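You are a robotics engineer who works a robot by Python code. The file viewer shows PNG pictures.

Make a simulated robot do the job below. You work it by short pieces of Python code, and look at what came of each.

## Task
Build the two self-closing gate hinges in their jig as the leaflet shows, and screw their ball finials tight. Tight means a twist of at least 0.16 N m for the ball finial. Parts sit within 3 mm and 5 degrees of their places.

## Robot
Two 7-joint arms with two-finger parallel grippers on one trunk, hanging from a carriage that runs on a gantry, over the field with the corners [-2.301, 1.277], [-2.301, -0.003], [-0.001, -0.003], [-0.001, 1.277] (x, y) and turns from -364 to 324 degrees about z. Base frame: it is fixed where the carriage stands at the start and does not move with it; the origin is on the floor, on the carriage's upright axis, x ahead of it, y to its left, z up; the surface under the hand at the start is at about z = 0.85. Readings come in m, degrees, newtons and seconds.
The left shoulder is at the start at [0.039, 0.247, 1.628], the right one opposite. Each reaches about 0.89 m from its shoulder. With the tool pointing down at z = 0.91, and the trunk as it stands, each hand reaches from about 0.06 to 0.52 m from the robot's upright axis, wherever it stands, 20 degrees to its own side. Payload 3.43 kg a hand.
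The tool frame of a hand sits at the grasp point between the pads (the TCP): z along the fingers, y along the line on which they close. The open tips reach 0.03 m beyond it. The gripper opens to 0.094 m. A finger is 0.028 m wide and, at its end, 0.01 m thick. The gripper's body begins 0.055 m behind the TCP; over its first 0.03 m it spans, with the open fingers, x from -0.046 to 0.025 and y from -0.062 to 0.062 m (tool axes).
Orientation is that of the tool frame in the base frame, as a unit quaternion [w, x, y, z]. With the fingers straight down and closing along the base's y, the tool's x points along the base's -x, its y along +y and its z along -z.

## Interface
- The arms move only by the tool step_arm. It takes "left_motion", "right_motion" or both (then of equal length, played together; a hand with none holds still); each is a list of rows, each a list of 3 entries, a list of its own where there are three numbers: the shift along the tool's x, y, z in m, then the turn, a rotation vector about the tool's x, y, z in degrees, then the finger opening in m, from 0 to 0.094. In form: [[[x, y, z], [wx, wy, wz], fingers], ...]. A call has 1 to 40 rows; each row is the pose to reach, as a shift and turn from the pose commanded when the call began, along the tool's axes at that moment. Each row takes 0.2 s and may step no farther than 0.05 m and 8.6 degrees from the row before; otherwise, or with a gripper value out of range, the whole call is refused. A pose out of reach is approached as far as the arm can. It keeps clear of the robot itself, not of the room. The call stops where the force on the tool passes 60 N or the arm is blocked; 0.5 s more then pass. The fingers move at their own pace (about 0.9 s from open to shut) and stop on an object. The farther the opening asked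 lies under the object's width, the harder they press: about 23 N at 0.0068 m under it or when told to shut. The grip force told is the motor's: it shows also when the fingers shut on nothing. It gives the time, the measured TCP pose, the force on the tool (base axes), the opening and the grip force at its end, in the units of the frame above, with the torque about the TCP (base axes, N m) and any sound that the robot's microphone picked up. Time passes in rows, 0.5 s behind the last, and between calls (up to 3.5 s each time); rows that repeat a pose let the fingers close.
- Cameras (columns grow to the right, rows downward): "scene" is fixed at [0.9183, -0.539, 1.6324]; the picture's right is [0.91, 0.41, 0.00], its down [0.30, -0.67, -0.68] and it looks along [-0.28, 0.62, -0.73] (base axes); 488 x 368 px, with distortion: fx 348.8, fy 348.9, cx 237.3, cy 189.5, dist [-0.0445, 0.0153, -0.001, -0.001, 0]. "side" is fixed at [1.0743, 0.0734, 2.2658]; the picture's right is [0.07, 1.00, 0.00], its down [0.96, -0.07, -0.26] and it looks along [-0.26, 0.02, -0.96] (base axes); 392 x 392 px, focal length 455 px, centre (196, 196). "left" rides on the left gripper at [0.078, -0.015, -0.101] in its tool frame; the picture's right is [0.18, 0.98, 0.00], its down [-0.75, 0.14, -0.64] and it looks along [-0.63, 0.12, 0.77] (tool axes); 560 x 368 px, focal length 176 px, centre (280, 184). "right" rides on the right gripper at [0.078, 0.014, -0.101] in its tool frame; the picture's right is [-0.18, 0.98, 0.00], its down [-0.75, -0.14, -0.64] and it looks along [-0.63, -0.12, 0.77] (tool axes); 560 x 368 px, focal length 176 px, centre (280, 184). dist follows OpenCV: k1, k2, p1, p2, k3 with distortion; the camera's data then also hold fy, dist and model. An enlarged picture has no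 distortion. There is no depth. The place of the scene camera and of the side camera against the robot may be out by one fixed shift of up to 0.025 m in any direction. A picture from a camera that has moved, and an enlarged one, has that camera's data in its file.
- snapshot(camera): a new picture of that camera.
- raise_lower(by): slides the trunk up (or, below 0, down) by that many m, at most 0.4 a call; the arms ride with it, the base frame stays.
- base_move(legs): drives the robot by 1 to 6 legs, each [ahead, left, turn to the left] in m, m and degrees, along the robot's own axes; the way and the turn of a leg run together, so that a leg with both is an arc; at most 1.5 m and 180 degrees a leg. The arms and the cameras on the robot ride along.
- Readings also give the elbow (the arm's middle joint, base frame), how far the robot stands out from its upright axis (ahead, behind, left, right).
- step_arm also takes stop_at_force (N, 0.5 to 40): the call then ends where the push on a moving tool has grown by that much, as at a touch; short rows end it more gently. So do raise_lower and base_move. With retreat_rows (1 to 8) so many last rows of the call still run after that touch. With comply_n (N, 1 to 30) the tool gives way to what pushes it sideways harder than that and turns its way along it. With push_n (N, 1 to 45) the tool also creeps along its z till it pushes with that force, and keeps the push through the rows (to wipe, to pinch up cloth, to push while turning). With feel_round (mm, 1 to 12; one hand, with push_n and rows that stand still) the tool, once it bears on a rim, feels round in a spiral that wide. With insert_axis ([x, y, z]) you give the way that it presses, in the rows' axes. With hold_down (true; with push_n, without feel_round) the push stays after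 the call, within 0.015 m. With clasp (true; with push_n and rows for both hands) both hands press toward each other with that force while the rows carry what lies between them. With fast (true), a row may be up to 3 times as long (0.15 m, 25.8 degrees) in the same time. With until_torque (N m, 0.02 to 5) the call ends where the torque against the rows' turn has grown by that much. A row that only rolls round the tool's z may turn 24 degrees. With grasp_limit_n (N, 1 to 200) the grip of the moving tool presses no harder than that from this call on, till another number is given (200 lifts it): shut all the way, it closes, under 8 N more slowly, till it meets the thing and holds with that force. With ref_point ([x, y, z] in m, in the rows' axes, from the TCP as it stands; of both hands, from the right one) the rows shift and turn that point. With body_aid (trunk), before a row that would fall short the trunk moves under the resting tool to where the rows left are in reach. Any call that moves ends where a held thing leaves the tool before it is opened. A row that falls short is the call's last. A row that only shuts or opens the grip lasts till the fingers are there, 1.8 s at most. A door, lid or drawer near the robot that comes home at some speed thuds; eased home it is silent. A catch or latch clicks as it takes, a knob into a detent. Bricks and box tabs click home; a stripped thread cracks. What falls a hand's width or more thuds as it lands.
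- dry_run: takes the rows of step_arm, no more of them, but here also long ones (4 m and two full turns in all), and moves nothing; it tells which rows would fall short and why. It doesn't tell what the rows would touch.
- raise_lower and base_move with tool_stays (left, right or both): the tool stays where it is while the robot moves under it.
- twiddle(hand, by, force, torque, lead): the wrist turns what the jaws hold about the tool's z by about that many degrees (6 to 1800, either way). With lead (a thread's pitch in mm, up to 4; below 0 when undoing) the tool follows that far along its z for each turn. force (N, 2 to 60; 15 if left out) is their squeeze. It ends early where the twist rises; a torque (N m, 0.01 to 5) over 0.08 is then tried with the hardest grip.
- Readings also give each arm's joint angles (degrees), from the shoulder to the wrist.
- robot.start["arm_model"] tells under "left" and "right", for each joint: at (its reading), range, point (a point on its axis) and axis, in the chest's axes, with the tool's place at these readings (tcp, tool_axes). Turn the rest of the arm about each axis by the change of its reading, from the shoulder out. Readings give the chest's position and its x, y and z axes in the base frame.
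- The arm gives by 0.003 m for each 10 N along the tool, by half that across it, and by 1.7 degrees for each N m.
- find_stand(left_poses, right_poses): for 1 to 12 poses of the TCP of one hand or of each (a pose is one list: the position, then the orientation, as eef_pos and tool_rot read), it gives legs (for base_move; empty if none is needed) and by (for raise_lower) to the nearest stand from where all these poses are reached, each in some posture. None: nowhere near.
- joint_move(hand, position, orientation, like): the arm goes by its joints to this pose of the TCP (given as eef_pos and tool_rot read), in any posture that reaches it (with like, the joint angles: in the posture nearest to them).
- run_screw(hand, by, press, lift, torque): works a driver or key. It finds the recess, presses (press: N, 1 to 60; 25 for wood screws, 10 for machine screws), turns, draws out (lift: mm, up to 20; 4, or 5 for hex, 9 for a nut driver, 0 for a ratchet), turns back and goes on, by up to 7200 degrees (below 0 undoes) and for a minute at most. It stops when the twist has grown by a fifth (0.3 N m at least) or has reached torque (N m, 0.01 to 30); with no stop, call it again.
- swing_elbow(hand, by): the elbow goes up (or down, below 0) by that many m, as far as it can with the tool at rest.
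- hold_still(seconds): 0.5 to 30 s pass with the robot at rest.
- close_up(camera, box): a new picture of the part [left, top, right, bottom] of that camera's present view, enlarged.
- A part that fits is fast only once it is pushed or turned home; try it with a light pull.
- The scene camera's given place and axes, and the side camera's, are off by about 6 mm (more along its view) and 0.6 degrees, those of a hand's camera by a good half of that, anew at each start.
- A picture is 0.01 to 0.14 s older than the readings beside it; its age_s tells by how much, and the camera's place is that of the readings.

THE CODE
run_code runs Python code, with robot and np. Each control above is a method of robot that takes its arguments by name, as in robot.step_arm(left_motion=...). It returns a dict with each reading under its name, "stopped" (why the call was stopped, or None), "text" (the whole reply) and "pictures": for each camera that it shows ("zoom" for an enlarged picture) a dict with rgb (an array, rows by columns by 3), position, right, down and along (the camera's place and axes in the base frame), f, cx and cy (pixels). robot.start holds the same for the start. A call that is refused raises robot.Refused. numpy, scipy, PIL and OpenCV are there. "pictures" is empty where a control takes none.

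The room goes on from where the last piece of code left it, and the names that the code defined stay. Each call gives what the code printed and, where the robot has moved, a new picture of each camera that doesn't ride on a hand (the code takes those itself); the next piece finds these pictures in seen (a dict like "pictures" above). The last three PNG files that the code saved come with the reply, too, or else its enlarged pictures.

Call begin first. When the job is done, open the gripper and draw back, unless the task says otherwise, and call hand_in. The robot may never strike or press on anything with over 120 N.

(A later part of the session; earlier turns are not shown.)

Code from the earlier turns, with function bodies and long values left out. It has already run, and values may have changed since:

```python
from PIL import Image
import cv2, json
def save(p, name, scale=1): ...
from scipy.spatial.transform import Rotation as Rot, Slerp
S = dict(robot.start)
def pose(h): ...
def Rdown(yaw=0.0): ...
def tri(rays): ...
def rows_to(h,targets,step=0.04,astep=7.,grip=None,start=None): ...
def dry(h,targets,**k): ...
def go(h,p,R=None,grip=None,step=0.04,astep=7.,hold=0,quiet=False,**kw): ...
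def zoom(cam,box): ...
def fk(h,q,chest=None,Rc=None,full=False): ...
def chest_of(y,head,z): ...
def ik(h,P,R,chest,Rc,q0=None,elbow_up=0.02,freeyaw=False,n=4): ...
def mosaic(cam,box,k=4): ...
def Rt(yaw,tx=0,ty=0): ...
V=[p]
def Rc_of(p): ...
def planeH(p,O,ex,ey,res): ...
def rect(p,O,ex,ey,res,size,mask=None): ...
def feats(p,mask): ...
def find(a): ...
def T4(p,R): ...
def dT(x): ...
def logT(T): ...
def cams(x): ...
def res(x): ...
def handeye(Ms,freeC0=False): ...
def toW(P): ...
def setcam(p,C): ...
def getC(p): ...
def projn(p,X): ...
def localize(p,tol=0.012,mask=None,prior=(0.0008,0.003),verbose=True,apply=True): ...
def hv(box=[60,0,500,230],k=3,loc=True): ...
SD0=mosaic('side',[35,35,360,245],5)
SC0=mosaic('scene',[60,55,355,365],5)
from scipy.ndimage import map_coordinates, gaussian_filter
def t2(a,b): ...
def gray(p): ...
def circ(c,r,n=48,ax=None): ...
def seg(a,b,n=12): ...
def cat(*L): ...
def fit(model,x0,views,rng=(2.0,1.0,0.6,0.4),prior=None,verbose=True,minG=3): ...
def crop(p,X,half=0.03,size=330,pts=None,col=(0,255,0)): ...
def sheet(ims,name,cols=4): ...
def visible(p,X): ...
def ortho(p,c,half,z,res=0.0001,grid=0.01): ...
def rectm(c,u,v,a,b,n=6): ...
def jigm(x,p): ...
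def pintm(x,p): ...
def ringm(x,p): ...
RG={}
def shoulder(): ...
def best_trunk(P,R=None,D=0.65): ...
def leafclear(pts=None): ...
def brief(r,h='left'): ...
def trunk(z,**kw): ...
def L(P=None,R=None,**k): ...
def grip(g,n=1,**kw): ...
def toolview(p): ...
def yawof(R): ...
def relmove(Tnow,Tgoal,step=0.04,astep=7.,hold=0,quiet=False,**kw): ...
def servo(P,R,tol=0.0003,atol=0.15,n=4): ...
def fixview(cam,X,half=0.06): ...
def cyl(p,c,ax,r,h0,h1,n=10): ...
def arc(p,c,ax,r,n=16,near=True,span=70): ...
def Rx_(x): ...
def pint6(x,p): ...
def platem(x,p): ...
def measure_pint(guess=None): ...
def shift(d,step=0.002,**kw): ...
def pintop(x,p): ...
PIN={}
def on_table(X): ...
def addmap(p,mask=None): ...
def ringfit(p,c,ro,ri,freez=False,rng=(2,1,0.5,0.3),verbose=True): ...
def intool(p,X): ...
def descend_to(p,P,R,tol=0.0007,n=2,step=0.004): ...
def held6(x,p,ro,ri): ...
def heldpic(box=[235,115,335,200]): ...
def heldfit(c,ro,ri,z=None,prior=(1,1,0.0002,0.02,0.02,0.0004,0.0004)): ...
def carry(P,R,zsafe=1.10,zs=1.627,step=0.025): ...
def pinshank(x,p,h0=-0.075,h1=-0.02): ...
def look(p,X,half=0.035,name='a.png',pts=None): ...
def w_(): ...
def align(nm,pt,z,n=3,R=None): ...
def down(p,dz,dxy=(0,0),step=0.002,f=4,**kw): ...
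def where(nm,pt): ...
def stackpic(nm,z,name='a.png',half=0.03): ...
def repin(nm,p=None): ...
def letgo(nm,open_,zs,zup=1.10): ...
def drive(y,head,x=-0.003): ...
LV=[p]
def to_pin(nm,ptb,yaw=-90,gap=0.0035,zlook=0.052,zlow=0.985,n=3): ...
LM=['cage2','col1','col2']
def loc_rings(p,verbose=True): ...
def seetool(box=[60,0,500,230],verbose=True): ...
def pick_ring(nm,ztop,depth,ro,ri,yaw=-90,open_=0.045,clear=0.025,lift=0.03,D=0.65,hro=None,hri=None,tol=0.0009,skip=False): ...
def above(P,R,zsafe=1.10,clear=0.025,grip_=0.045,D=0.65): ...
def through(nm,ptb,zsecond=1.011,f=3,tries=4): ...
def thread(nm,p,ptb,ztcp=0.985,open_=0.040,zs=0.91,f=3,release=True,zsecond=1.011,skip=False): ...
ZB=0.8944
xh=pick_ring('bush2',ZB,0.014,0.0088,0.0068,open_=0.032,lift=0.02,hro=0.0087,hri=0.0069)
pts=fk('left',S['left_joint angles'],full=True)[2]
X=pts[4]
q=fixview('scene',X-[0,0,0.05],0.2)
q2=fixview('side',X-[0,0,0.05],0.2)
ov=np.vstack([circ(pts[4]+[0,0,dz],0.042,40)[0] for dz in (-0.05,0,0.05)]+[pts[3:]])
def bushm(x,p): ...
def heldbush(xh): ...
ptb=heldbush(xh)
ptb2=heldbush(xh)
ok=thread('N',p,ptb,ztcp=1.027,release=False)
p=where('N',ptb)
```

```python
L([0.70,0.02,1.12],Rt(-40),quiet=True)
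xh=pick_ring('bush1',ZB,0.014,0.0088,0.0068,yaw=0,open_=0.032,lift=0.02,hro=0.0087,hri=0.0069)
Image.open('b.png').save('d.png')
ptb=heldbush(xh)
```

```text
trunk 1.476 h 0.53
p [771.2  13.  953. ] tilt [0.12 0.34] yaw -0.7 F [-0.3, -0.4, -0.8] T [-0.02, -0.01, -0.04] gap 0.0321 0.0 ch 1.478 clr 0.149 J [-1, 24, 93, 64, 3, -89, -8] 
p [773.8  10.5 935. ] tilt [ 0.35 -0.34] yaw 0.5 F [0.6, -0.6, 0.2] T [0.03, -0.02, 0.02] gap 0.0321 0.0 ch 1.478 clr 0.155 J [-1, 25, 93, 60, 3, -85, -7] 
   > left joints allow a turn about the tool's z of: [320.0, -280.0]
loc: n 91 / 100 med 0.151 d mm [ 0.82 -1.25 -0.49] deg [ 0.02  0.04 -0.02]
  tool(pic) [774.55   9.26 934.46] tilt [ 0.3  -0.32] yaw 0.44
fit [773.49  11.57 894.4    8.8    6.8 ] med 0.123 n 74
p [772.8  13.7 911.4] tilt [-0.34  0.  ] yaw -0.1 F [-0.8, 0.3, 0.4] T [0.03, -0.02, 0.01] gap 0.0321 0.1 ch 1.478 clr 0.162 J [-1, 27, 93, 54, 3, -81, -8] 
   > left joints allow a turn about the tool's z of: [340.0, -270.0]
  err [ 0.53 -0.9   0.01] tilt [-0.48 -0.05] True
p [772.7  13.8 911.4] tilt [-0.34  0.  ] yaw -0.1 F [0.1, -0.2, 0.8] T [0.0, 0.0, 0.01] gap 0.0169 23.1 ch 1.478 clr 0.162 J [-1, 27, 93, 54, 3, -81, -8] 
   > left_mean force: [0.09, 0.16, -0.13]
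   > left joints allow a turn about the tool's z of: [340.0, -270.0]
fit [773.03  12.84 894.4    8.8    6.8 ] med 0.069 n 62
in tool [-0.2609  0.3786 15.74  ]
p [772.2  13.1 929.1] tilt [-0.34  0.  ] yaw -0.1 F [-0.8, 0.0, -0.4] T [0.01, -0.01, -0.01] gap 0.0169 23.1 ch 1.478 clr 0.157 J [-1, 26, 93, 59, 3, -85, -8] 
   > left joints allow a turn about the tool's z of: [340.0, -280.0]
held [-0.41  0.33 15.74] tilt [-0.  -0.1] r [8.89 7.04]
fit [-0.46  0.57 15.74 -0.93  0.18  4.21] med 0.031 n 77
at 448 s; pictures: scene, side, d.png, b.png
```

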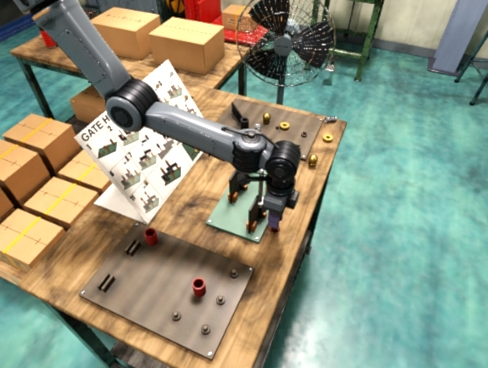

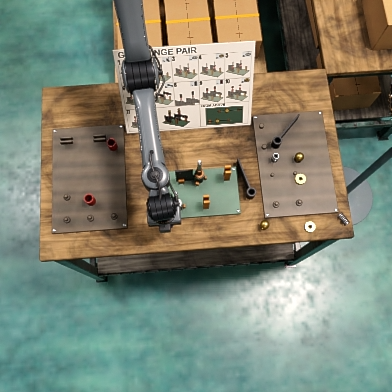

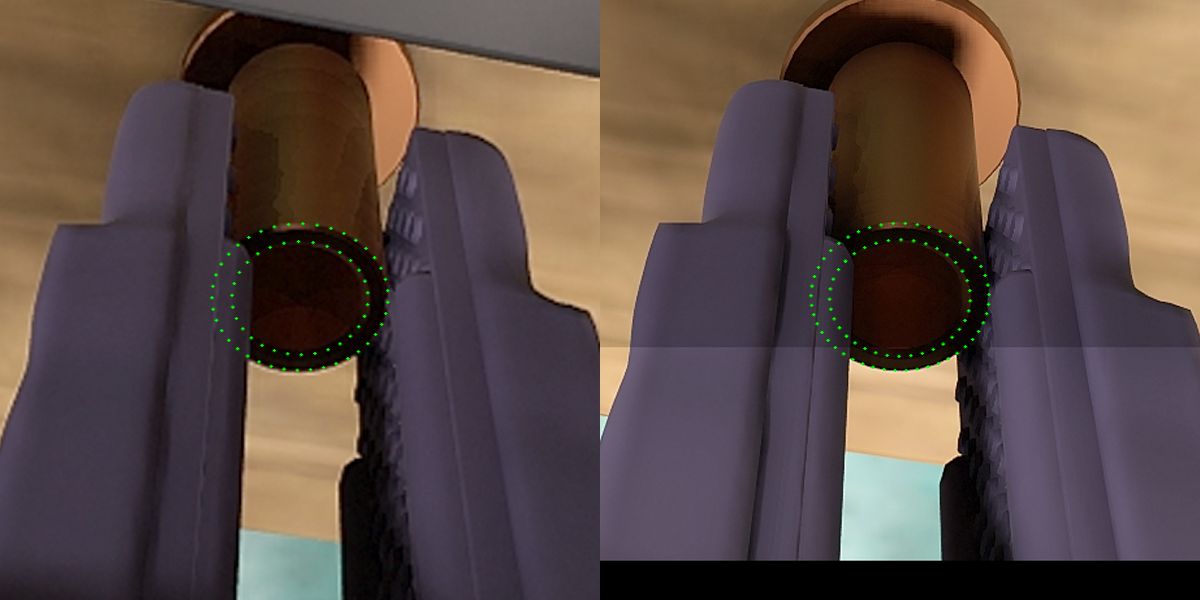

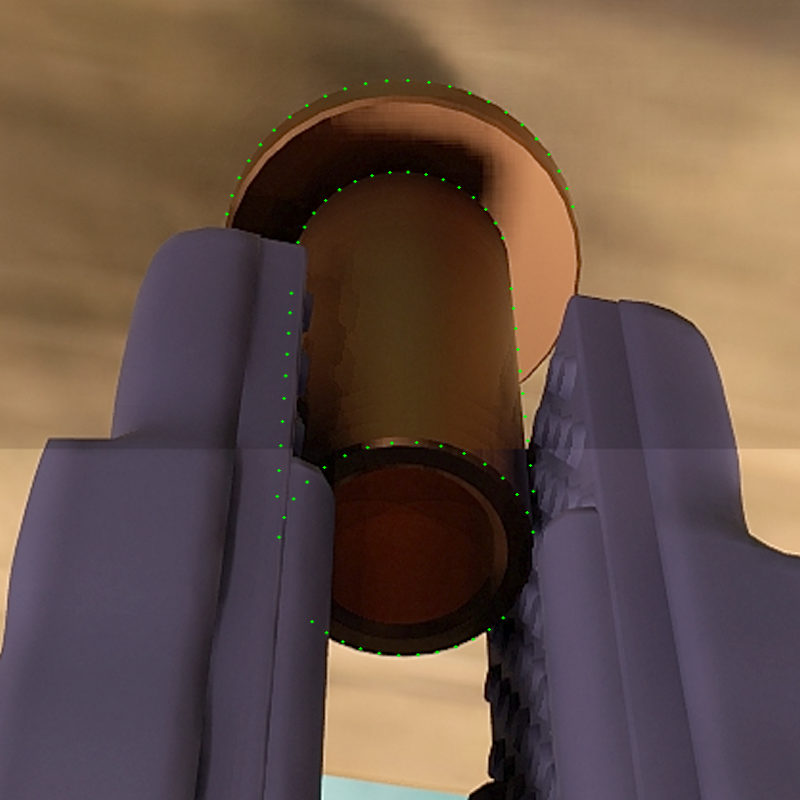

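```python
def to_pin(nm,ptb,yaw=-90,gap=0.0035,zlook=0.052,zlow=0.985,n=3,R=None):
    if R is None: R=Rt(yaw)
    P=np.array([*PIN[nm][:2],1.0344+zlook])-R@ptb
    zs=best_trunk([P[0],P[1],zlow],R)[0]
    carry(P,R,zsafe=max(1.10,P[2]),zs=zs)
    im=repin(nm);sheet([im],'c.png')
    P=np.array([*PIN[nm][:2],1.0344+gap])-R@ptb
    L(P,R,step=0.01,hold=1,quiet=True)
    return align(nm,ptb,1.0344+gap,n=n,R=R)
p=to_pin('F',ptb,zlook=0.055,R=Rt(-90,0,0.5))
ptb2=heldbush(xh);print((ptb2-ptb)*1000);assert np.linalg.norm(ptb2-ptb)<0.0004
ok=thread('F',p,ptb,ztcp=1.027,release=False);assert ok
p=where('F',ptb)
r=down(p,p['T'][2,3]-0.986,(PIN['F'][:2]-p['w'][:2])*0.4,step=0.002,f=3)
p=where('F',ptb)
letgo('F',0.034,0.935)
```

```text
p [ 771.9   14.  1149.5] tilt [-0.34 -0.11] yaw -0.1 F [0.2, -0.3, -0.2] T [0.01, 0.02, 0.01] gap 0.0169 23.2 ch 1.613 clr 0.248 J [-1, 24, 93, 74, 0, -99, -4] 
p [ 715.    52.1 1150.8] tilt [0.24 0.41] yaw -89.8 F [-0.5, 0.1, -0.3] T [-0.03, 0.0, -0.01] gap 0.0169 23.0 ch 1.617 clr 0.218 J [2, 18, 109, 84, -39, -103, -72] 
   > left joints allow a turn about the tool's z of: [130.0, -60.0]
  pin F moved [ 0.01 -0.07 -0.  ] True
  align err [ 2.62 -0.18  1.01] [-0.17 -0.26 -0.15] True
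  align err [-0.55  0.17  0.08] [-0.15 -0.28 -0.14] True
  align err [-0.44  0.28 -0.07] [ 0.13  0.47 -0.15] True
  align err [-0.17  0.5   0.11] [ 0.13  0.4  -0.14] True
fit [-0.6   0.3  15.74 -0.92  0.25  4.3 ] med 0.024 n 76
[0.0133 0.0746 0.    ]
p [ 715.    50.9 1087.2] tilt [0.4  0.41] yaw -89.9 F [0.0, 1.1, -0.8] T [-0.01, 0.02, -0.01] gap 0.0169 22.7 ch 1.617 clr 0.212 J [-4, 16, 104, 75, -36, -91, -69] 
   > left joints allow a turn about the tool's z of: [200.0, -360.0]
  part at [ 0.79 -0.76] z 1026.3 tcp z 1087.4 True
p [ 713.2   50.9 1072.2] tilt [0.4  0.41] yaw -89.9 F [-0.4, -0.5, -1.2] T [0.04, 0.05, 0.0] gap 0.0169 22.7 ch 1.617 clr 0.212 J [-5, 16, 103, 72, -36, -88, -69] 
   > left joints allow a turn about the tool's z of: [200.0, -360.0]
  part at [ 0.04 -0.65] z 1010.5 tcp z 1071.6 True
p [ 711.5   52.  1026.9] tilt [0.4  0.41] yaw -89.8 F [0.8, -1.4, -0.2] T [-0.06, 0.01, 0.01] gap 0.0169 22.9 ch 1.617 clr 0.218 J [-8, 17, 99, 63, -32, -79, -68] 
   > left joints allow a turn about the tool's z of: [250.0, -360.0]
  part at [-0.55  0.53] z 965.1 tcp z 1026.3 True
  part at [-0.53  0.49] z 965.1 tcp z 1026.3 True
p [713.   52.6 987.7] tilt [0.16 0.16] yaw -90.3 F [0.8, -0.4, -1.6] T [-0.03, -0.08, 0.0] gap 0.0169 23.0 ch 1.617 clr 0.231 J [-11, 19, 94, 53, -28, -71, -69] 
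   > left joints allow a turn about the tool's z of: [250.0, -360.0]
  part at [-0.62 -0.42] z 925.7 tcp z 986.9 True
p [713.1  52.6 987.6] tilt [0.08 0.24] yaw -90.3 F [0.0, -0.1, 0.0] T [-0.03, 0.0, 0.0] gap 0.034 0.1 ch 1.617 clr 0.232 J [-11, 20, 94, 53, -28, -71, -69] 
   > left_mean force: [0.43, 0.11, 0.05]
   > left joints allow a turn about the tool's z of: [250.0, -360.0]
p [ 711.7   52.3 1100.6] tilt [0.08 0.24] yaw -90.3 F [-0.5, -0.6, -0.1] T [-0.02, -0.01, -0.02] gap 0.034 0.1 ch 1.617 clr 0.213 J [-2, 16, 107, 77, -40, -94, -68] 
   > left joints allow a turn about the tool's z of: [150.0, -350.0]
at 480 s; pictures: scene, side, c.png, b.png, a.png
```

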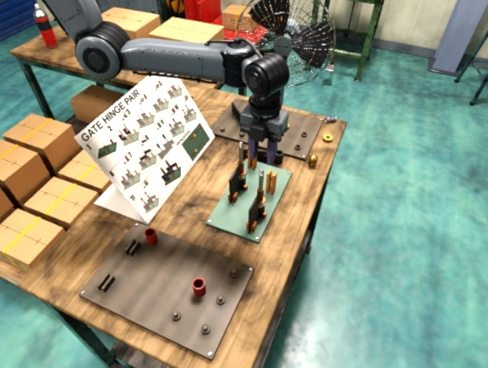

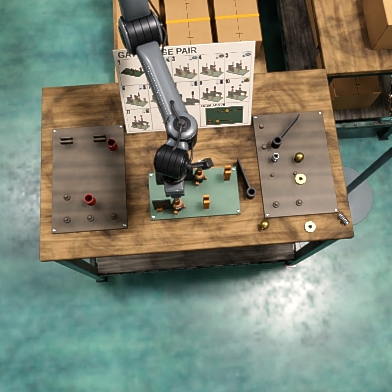

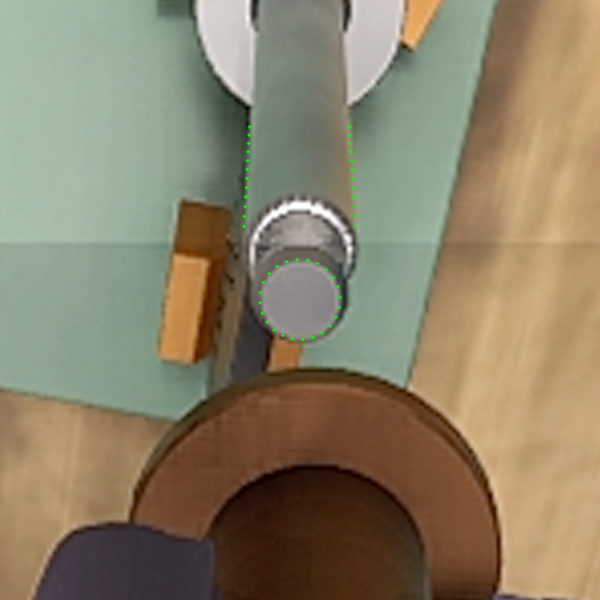

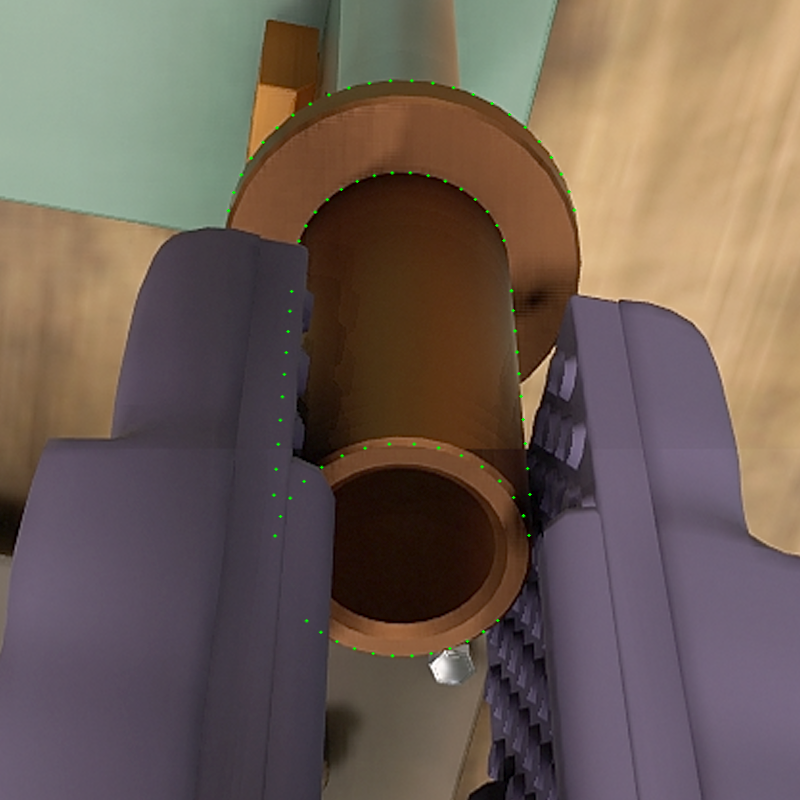

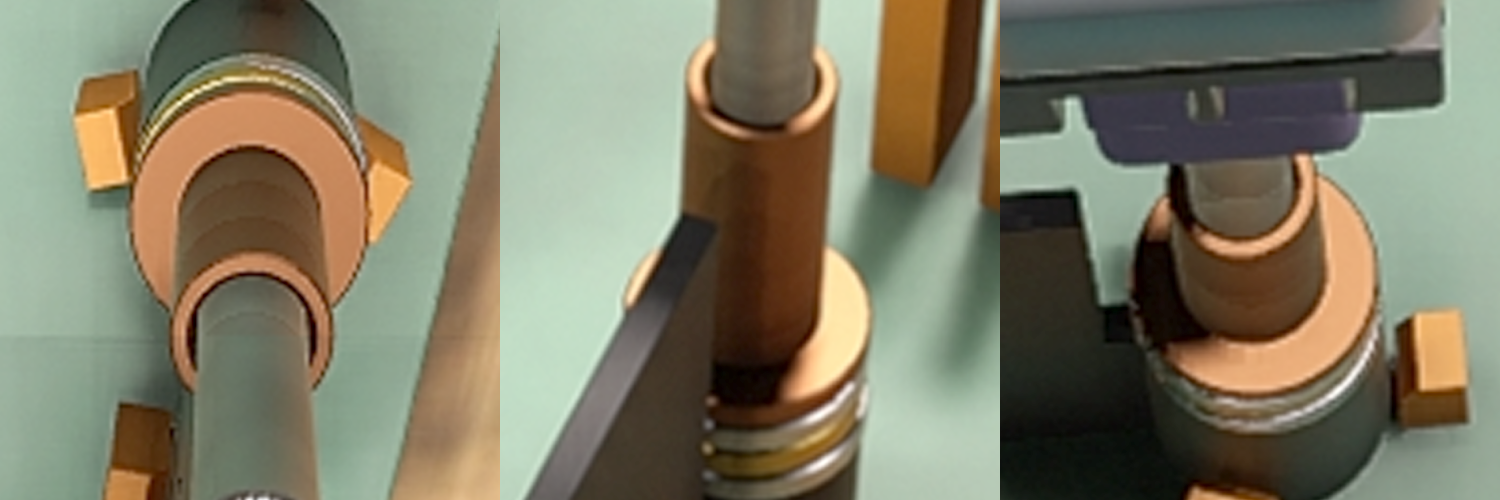

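```python
print(t2((1016,620),(713,368)),t2((1320,398),(673,184)))
def strapm(x,p):
    xc,yc,zt,yaw,r1,dz,th,hb=x
    u=np.array([np.cos(yaw),np.sin(yaw),0]);v=np.array([-u[1],u[0],0]);c=np.array([xc,yc,zt]);ez=np.array([0,0,1.])
    sg=np.sign((p['position']-c)@v)*th/2
    return cat(circ(c,0.0148,30),circ(c,0.0109,24),rectm(c-ez*dz+u*(0.017+r1)/2,u,v,(r1-0.017)/2,th/2,12),seg(c-ez*hb+u*0.02+v*sg,c-ez*hb+u*r1+v*sg,12))
ST={};ims=[]
for nm,e in (('strap1',t2((1016,620),(713,368))[0]),('strap2',t2((1320,398),(673,184))[0])):
    c=RG[nm][:3];d=e-c;vv=[p for p in LV+[V[2],SD0,SC0] if visible(p,c) and visible(p,e)]
    ST[nm]=fit(strapm,[*c,np.arctan2(d[1],d[0]),np.linalg.norm(d[:2]),-d[2],0.005,0.041],vv,rng=(2,1.2,0.7,0.5))
    ims+=[crop(p,(c+e)/2-[0,0,0.015],0.08,500,strapm(ST[nm],p)[0]) for p in (vv[0],vv[-2],vv[-1])]
sheet(ims,'a.png',3)
save(mosaic('side',[140,75,215,132],6),'b.png',3)
```

```text
(array([0.573 , 0.2588, 0.8891]), 0.8) (array([0.4375, 0.475 , 0.9019]), 0.6)
fit [  688.36   289.81   891.05 -2880.86   120.23     0.17     5.05    41.7 ] med 0.124 n 407
fit [ 523.8   392.37  903.14 2375.77  120.27    0.17    4.97   41.57] med 0.126 n 403
at 480 s; pictures: a.png, b.png
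```

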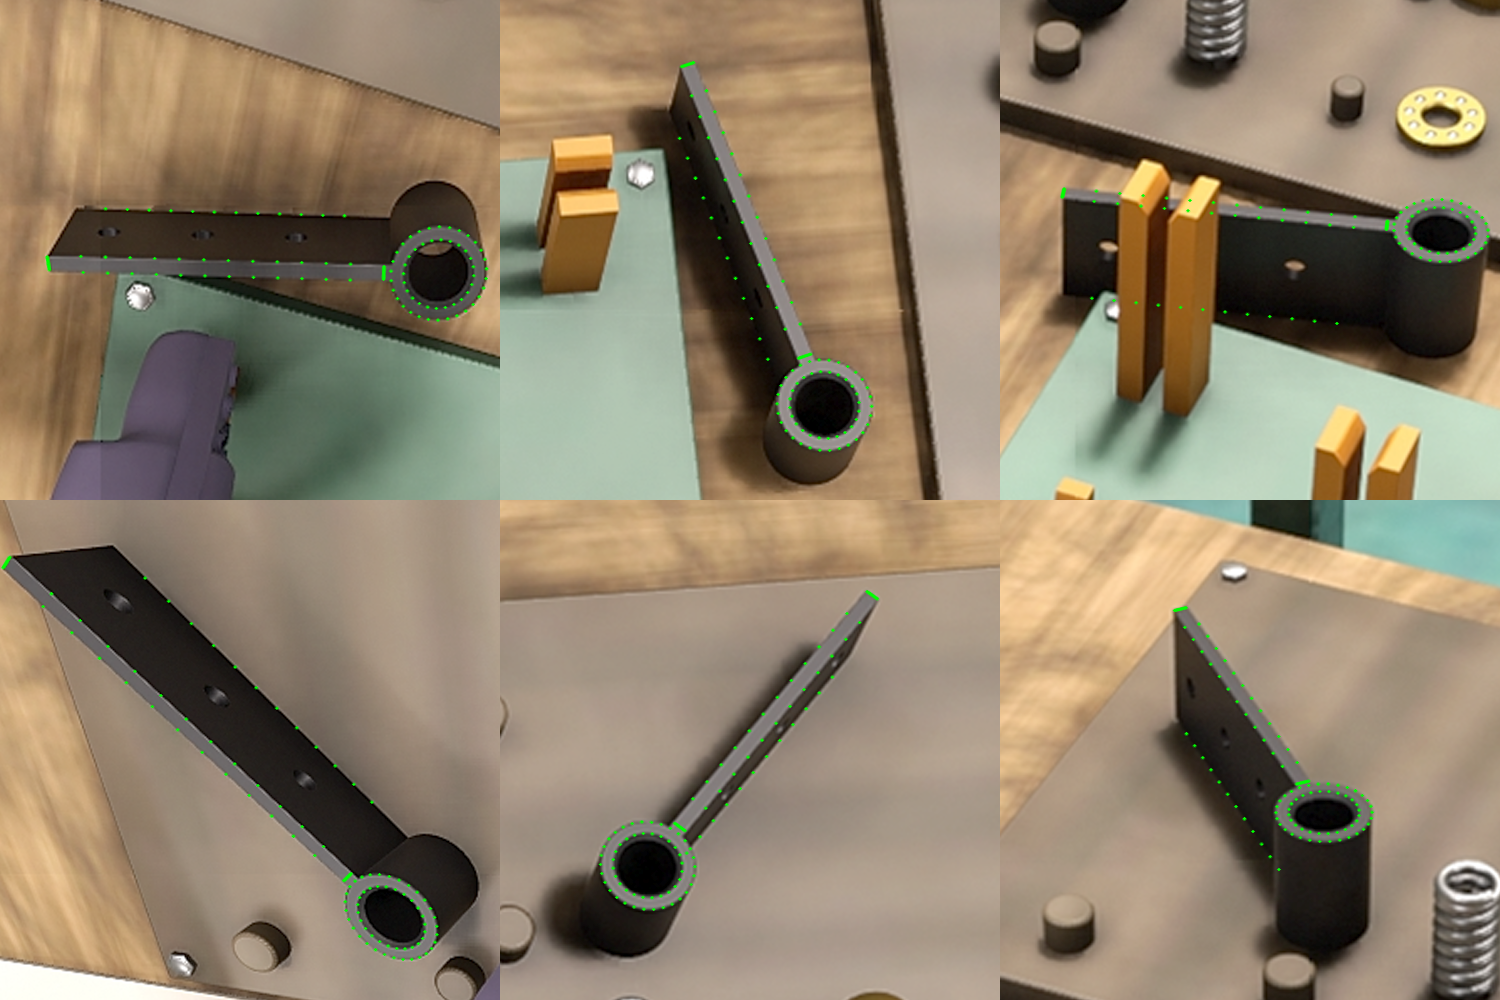

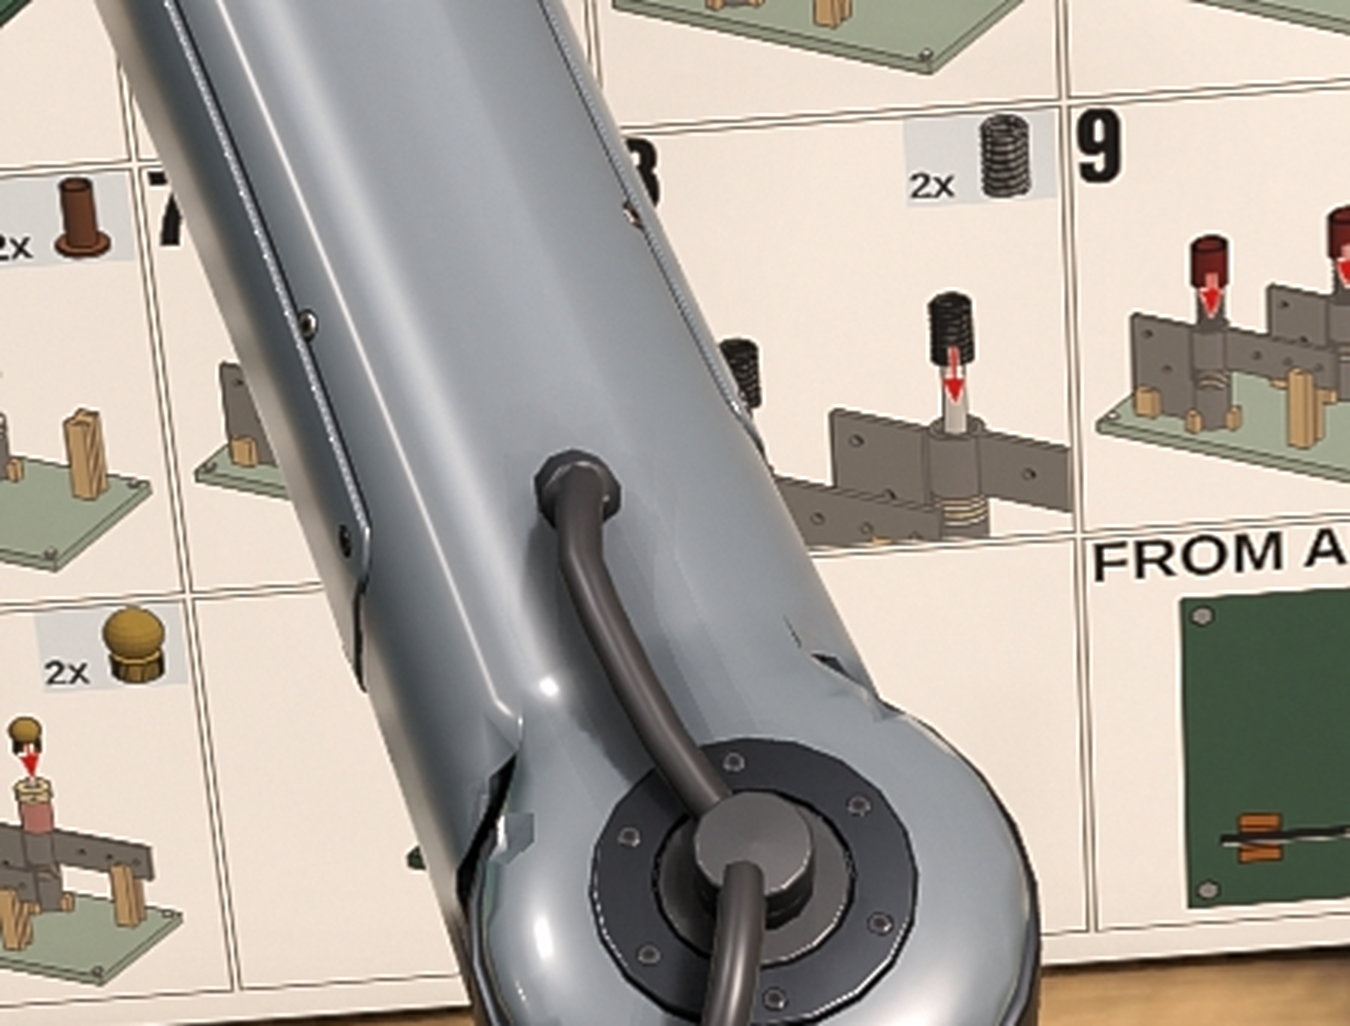

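```python
trunk(1.63)
L([0.66,-0.06,1.13],Rt(-100),quiet=True)
drive(0.22,-72)
LM[:]=['col1','col2']
def strap_grip(x,r=0.038,depth=0.020):
    u=np.array([np.cos(x[3]),np.sin(x[3]),0]);return np.array([x[0],x[1],x[2]-depth+0.03])+r*u,Rdown(np.degrees(x[3]))
g,R=strap_grip(ST['strap1'])
above(g,R,grip_=0.028,clear=0.03)
p=seetool()
x=fit(strapm,ST['strap1'],[p],rng=(1.2,0.7,0.5),prior=[1,1,1e-6,0.003,1e-6,1e-6,1e-6,1e-6])
look(p,g-[0,0,0.01],0.07,pts=strapm(x,p)[0])
```

```text
p [ 712.2   52.9 1108.6] tilt [0.08 0.24] yaw -90.3 F [0.1, 0.7, -0.3] T [0.01, 0.01, 0.01] gap 0.034 0.0 ch 1.623 clr 0.218 J [-2, 16, 107, 77, -40, -94, -69] 
p [ 648.2  344.3 1130. ] tilt [-0.11  0.4 ] yaw -83.0 F [0.3, -0.5, -0.5] T [-0.02, 0.04, 0.02] gap 0.034 0.1 ch 1.624 clr 0.191 J [7, 6, 97, 93, -43, -102, -66] 
[-0.0014, 0.2139, -72.0] right [-0.0993, -0.2857, 1.1408] [-0.2121, 0.0562, 1.2856]
trunk 1.595 h 0.411
p [ 651.7  280.  1072.9] tilt [ 0.13 -0.1 ] yaw -165.1 F [0.9, -0.2, 0.3] T [-0.03, 0.03, -0.02] gap 0.0281 0.0 ch 1.596 clr 0.169 J [7, 8, 92, 85, -69, -98, -117] 
p [652.1 281.4 932. ] tilt [-0.13  0.1 ] yaw -165.2 F [0.4, -0.2, 0.4] T [-0.05, -0.02, -0.02] gap 0.0281 0.1 ch 1.596 clr 0.191 J [-11, 18, 62, 58, -41, -63, -117] 
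   > left joints allow a turn about the tool's z of: [150.0, -360.0]
loc: n 23 / 32 med 0.144 d mm [ 0.08  0.44 -1.69] deg [-0.14 -0.1   0.06]
  tool(pic) [652.37 281.53 930.27] tilt [-0.03 -0.04] yaw -165.13
fit [  688.16   290.     891.05 -2880.51   120.23     0.17     5.05    41.7 ] med 0.059 n 118
at 491 s; pictures: scene, side, a.png
```

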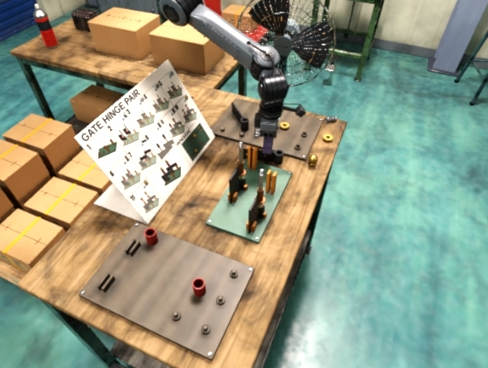

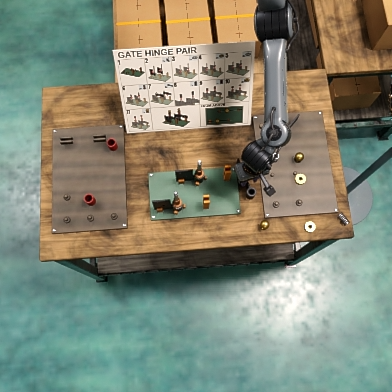

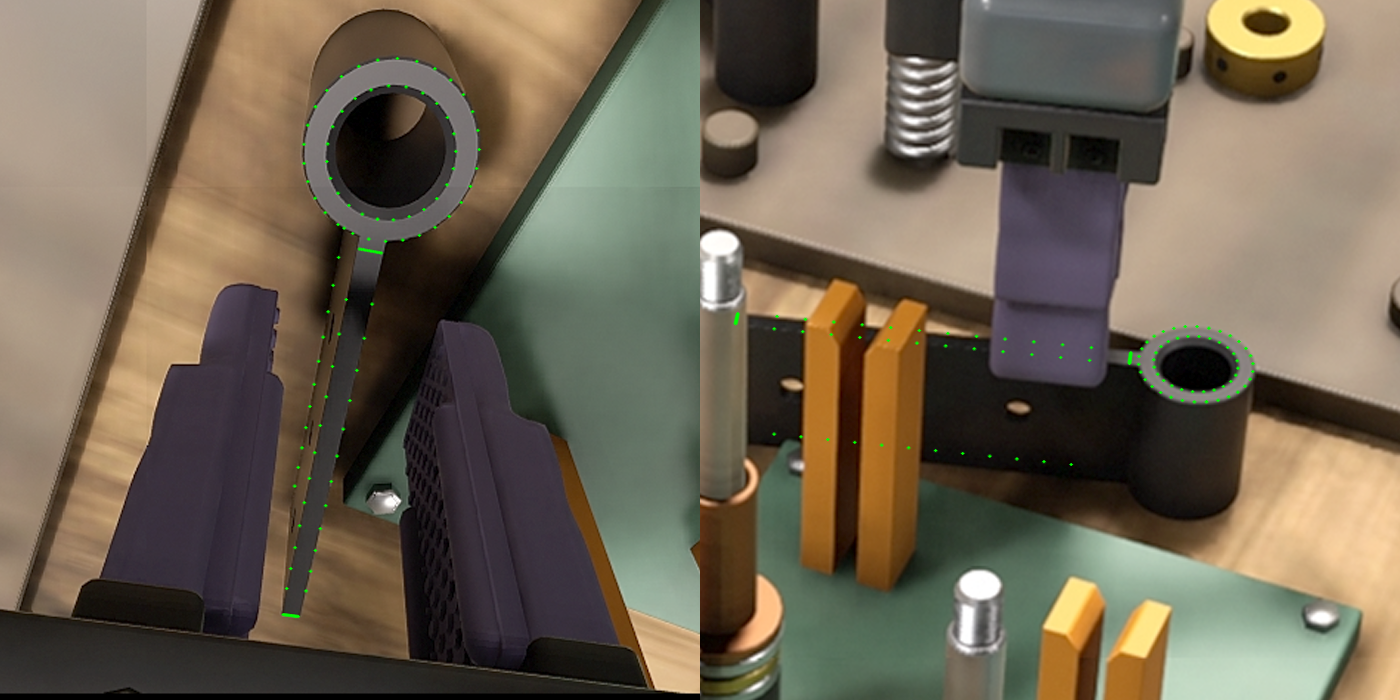

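```python
def strap6(x,p):
    # tool frame: x[:3] eye top centre, x[3:6] small rotation; plate runs along -x, z points down
    R=Rot.from_rotvec(x[3:6]).as_matrix();c=np.array(x[:3]);u,v,w=R.T
    return cat(circ(c,0.0148,40,R),circ(c,0.0109,36,R),arc(p,c+w*0.0417,w,0.015,24,span=70),cyl(p,c,w,0.015,0.002,0.04,8))
def heldstrap(h):
    z=heldpic([235,40,335,200])
    x=fit(strap6,[*h[:3],0,0,0],[z],rng=(1.2,0.7,0.4,0.3),prior=[1,1,0.0003,0.02,0.02,1e-6],verbose=False)
    R=Rot.from_rotvec(x[3:6]).as_matrix()
    print('eye top',(x[:3]*1000).round(2),'tilt',np.degrees(x[3:5]).round(2))
    sheet([crop(z,x[:3]+[-0.01,0,0.01],0.04,700,strap6(x,z)[0])],'b.png')
    return x,x[:3]+R[:,2]*0.042
def pick_strap(p,x):
    g,R=strap_grip(x)
    p=descend_to(p,g,R,tol=0.0008)
    grip(0.0,2)
    p=seetool();h=intool(p,x[:3]);h[1]=0.0002;print(h*1000)
    shift([0,0,0.03],step=0.003,hold=2)
    return heldstrap(h)
xs,ptb=pick_strap(p,x)
```

```text
p [649.6 280.3 901.4] tilt [-0.01  0.11] yaw -165.1 F [-1.1, 0.2, -0.8] T [-0.02, 0.0, 0.01] gap 0.0281 0.1 ch 1.596 clr 0.198 J [-10, 20, 57, 50, -36, -56, -120] 
   > left joints allow a turn about the tool's z of: [190.0, -360.0]
  err [ 1.85 -0.11 -0.35] tilt [-0.01  0.11] None
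  err [1.35 1.09 1.35] tilt [-0.01  0.11] None
  err [ 0.55  0.79 -1.75] tilt [-0.01  0.11] None
p [650.9 279.5 902.8] tilt [-0.01  0.11] yaw -165.1 F [-0.8, 1.2, 2.0] T [-0.06, 0.36, 0.01] gap 0.0046 22.6 ch 1.596 clr 0.200 J [-10, 20, 57, 50, -36, -56, -120] 
   > left_mean force: [-0.04, 0.06, 0.18]
   > left joints allow a turn about the tool's z of: [190.0, -360.0]
loc: few inliers 11 16
  tool(pic) [650.9 279.5 902.8] tilt [-0.01  0.11] yaw -165.07
[38.7022  0.2    11.7654]
p [652.2 280.  932.9] tilt [-0.01  0.11] yaw -165.1 F [0.1, -0.2, -3.1] T [-0.01, -0.04, -0.06] gap 0.0046 23.0 ch 1.596 clr 0.190 J [-11, 17, 62, 58, -41, -63, -117] 
   > left_mean force: [0.01, -0.14, -2.9]
   > left joints allow a turn about the tool's z of: [150.0, -360.0]
eye top [38.05 -0.01 11.79] tilt [-0.79  0.58]
at 498 s; pictures: scene, side, b.png
```

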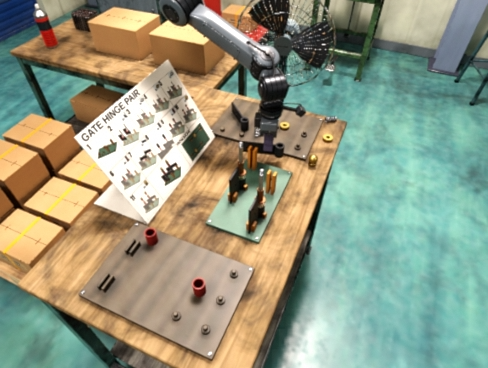

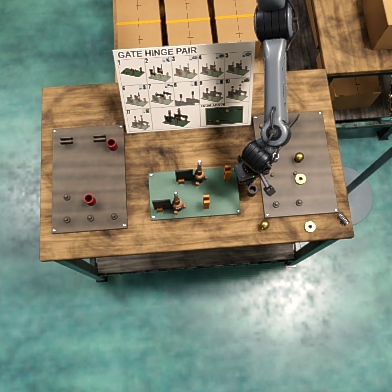

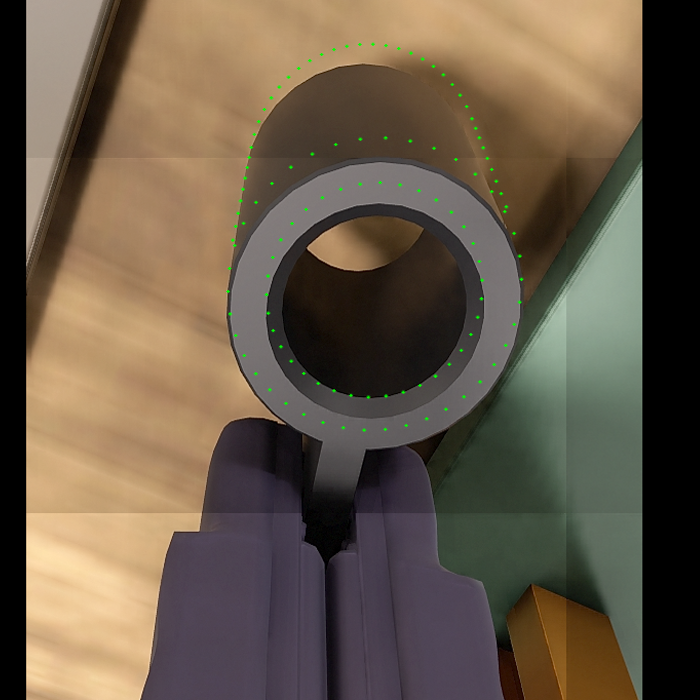

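```python
def heldstrap(h,wide=True):
    z=heldpic([235,40,335,200]);best=None
    for dx in ((-0.003,-0.0015,0,0.0015,0.003) if wide else (0,)):
        x=fit(strap6,[h[0]+dx,h[1],h[2],0,0,0],[z],rng=(1.0,0.7,0.4,0.3),prior=[1,1,0.001,0.02,0.02,1e-6],verbose=False)
        X,Tn=strap6(x,z);u=projn(z,X);g=cv2.cvtColor(z['rgb'],cv2.COLOR_RGB2GRAY).astype(np.float32);g=gaussian_filter(np.sqrt(g+10),1.0)
        gy,gx=np.gradient(g);sc_=np.minimum(map_coordinates(np.hypot(gx,gy),[u[:,1]-.5,u[:,0]-.5],order=1),0.3).mean()
        if best is None or sc_>best[0]: best=(sc_,x)
    x=best[1];R=Rot.from_rotvec(x[3:6]).as_matrix()
    print('eye top',(x[:3]*1000).round(2),'tilt',np.degrees(x[3:5]).round(2),round(best[0],3))
    sheet([crop(z,x[:3]+[-0.01,0,0.01],0.04,700,strap6(x,z)[0])],'b.png')
    return x,x[:3]+R[:,2]*0.042
xs,ptb=heldstrap(xs)
p=seetool();save(p,'a.png')
q=fixview('scene',p['T'][:3,3]-[0,0,0.02],0.1);sheet([crop(q,p['T'][:3,3]-[0,0,0.02],0.09,800)],'c.png')
```

```text
eye top [36.4   0.31 10.26] tilt [-0.06  0.15] 0.264
loc: n 27 / 35 med 0.156 d mm [ 0.29  1.26 -1.6 ] deg [-0.18 -0.05 -0.02]
  tool(pic) [652.57 280.98 931.35] tilt [ 0.04 -0.07] yaw -165.09
at 498 s; pictures: b.png, a.png, c.png
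```

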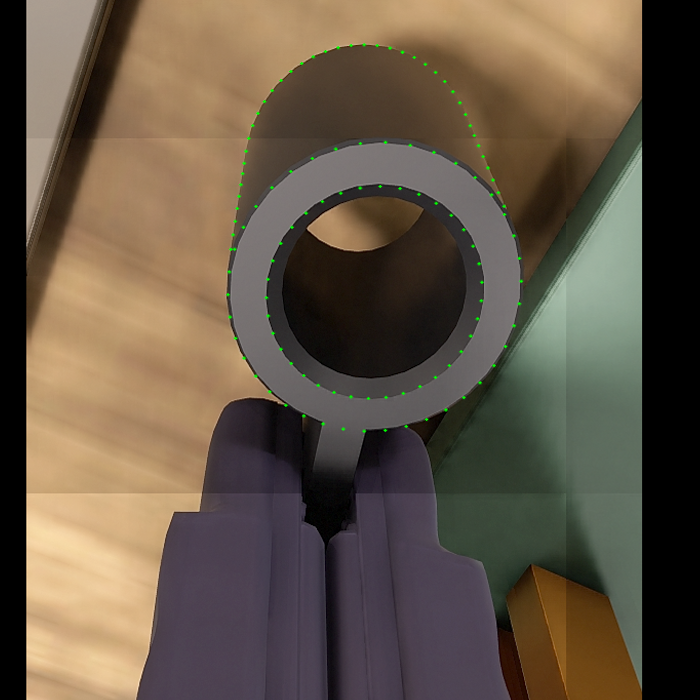

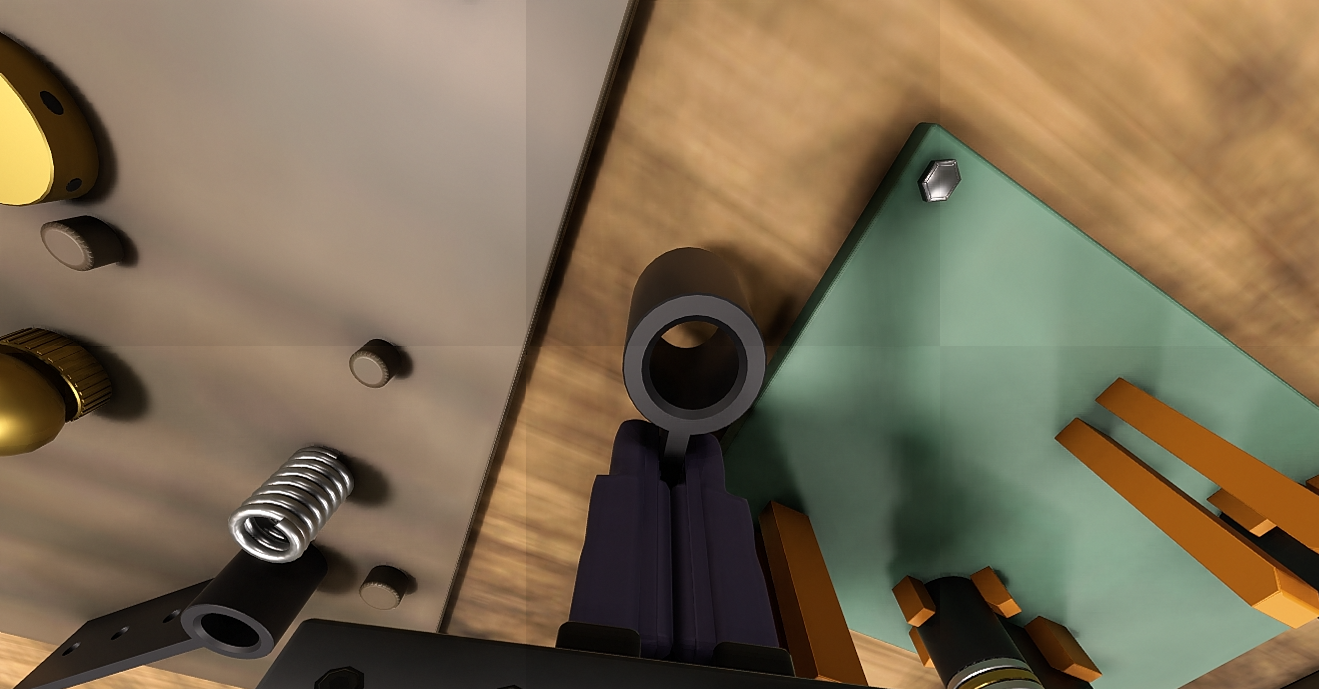

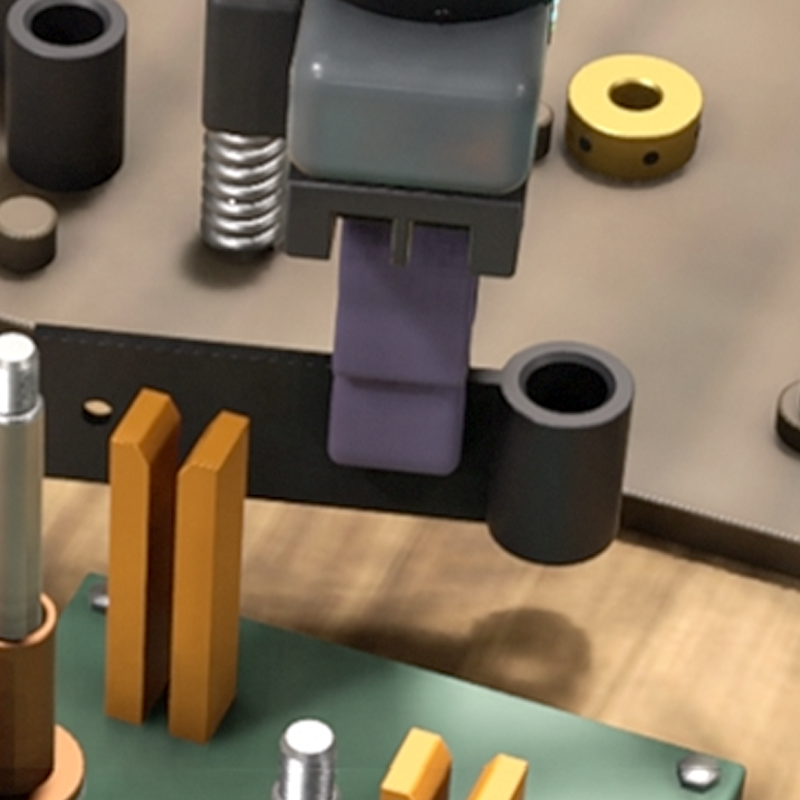

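```python
trunk(1.63)
P,R=pose('left');L([P[0],P[1],1.125],R,step=0.015)
L([0.66,0.28,1.125],Rt(-80),astep=5)
L([0.66,0.26,1.125],Rt(20),astep=5)
xs2,ptb2=heldstrap(xs,False);print((ptb2-ptb)*1000);ptb=ptb2
p=to_pin('N',ptb,yaw=90,zlook=0.06,zlow=0.974,n=2)
xs2,ptb2=heldstrap(xs,False);print((ptb2-ptb)*1000)
look(p,PIN['N']+[0,0,0.015],0.05)
```

```text
p [652.5 281.2 964.4] tilt [-0.01  0.11] yaw -165.1 F [-0.1, -0.6, -4.2] T [-0.03, -0.04, 0.02] gap 0.0046 23.3 ch 1.625 clr 0.216 J [-11, 17, 62, 59, -42, -63, -117] 
p [ 651.3  279.5 1125.1] tilt [-0.01  0.11] yaw -165.1 F [0.1, 0.5, -3.0] T [0.04, -0.01, -0.03] gap 0.0046 22.4 ch 1.627 clr 0.203 J [12, 8, 96, 88, -69, -104, -121] 
   > left joints allow a turn about the tool's z of: [60.0, -360.0]
p [ 660.8  282.4 1124. ] tilt [0.23 0.1 ] yaw -79.9 F [-0.8, -0.1, -2.3] T [0.02, -0.02, 0.0] gap 0.0046 22.9 ch 1.627 clr 0.190 J [5, 5, 84, 93, -32, -99, -61] 
   > left joints allow a turn about the tool's z of: [140.0, -310.0]
p [ 659.1  259.  1124.2] tilt [-0.11 -0.02] yaw 20.0 F [-0.3, -0.1, -2.6] T [-0.04, 0.04, -0.02] gap 0.0046 23.6 ch 1.627 clr 0.187 J [0, 5, 68, 94, 13, -99, 10] 
   > left joints allow a turn about the tool's z of: [250.0, -210.0]
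eye top [36.63  0.34  9.88] tilt [-0.   -0.11] 0.263
[ 0.0409 -0.0082 -0.3776]
p [ 623.4  162.3 1146.7] tilt [-0.24 -0.08] yaw 90.0 F [0.0, 0.1, -2.2] T [0.01, 0.01, -0.01] gap 0.0046 23.0 ch 1.627 clr 0.191 J [-6, 9, 42, 99, 44, -105, 76] 
   > left joints allow a turn about the tool's z of: [90.0, -110.0]
  pin N moved [ 0.32 -0.16 -0.  ] True
  align err [-1.82 -0.09 -0.2 ] [-0.02  0.17 -0.  ] True
  align err [ 0.03 -0.85 -0.08] [-0.02  0.19 -0.  ] True
  align err [-0.17  0.19 -0.03] [-0.02  0.16  0.  ] True
eye top [36.83  0.25  9.52] tilt [-0.1  -0.32] 0.266
[ 0.0448 -0.0224 -0.3677]
at 518 s; pictures: scene, side, c.png, b.png, a.png
```

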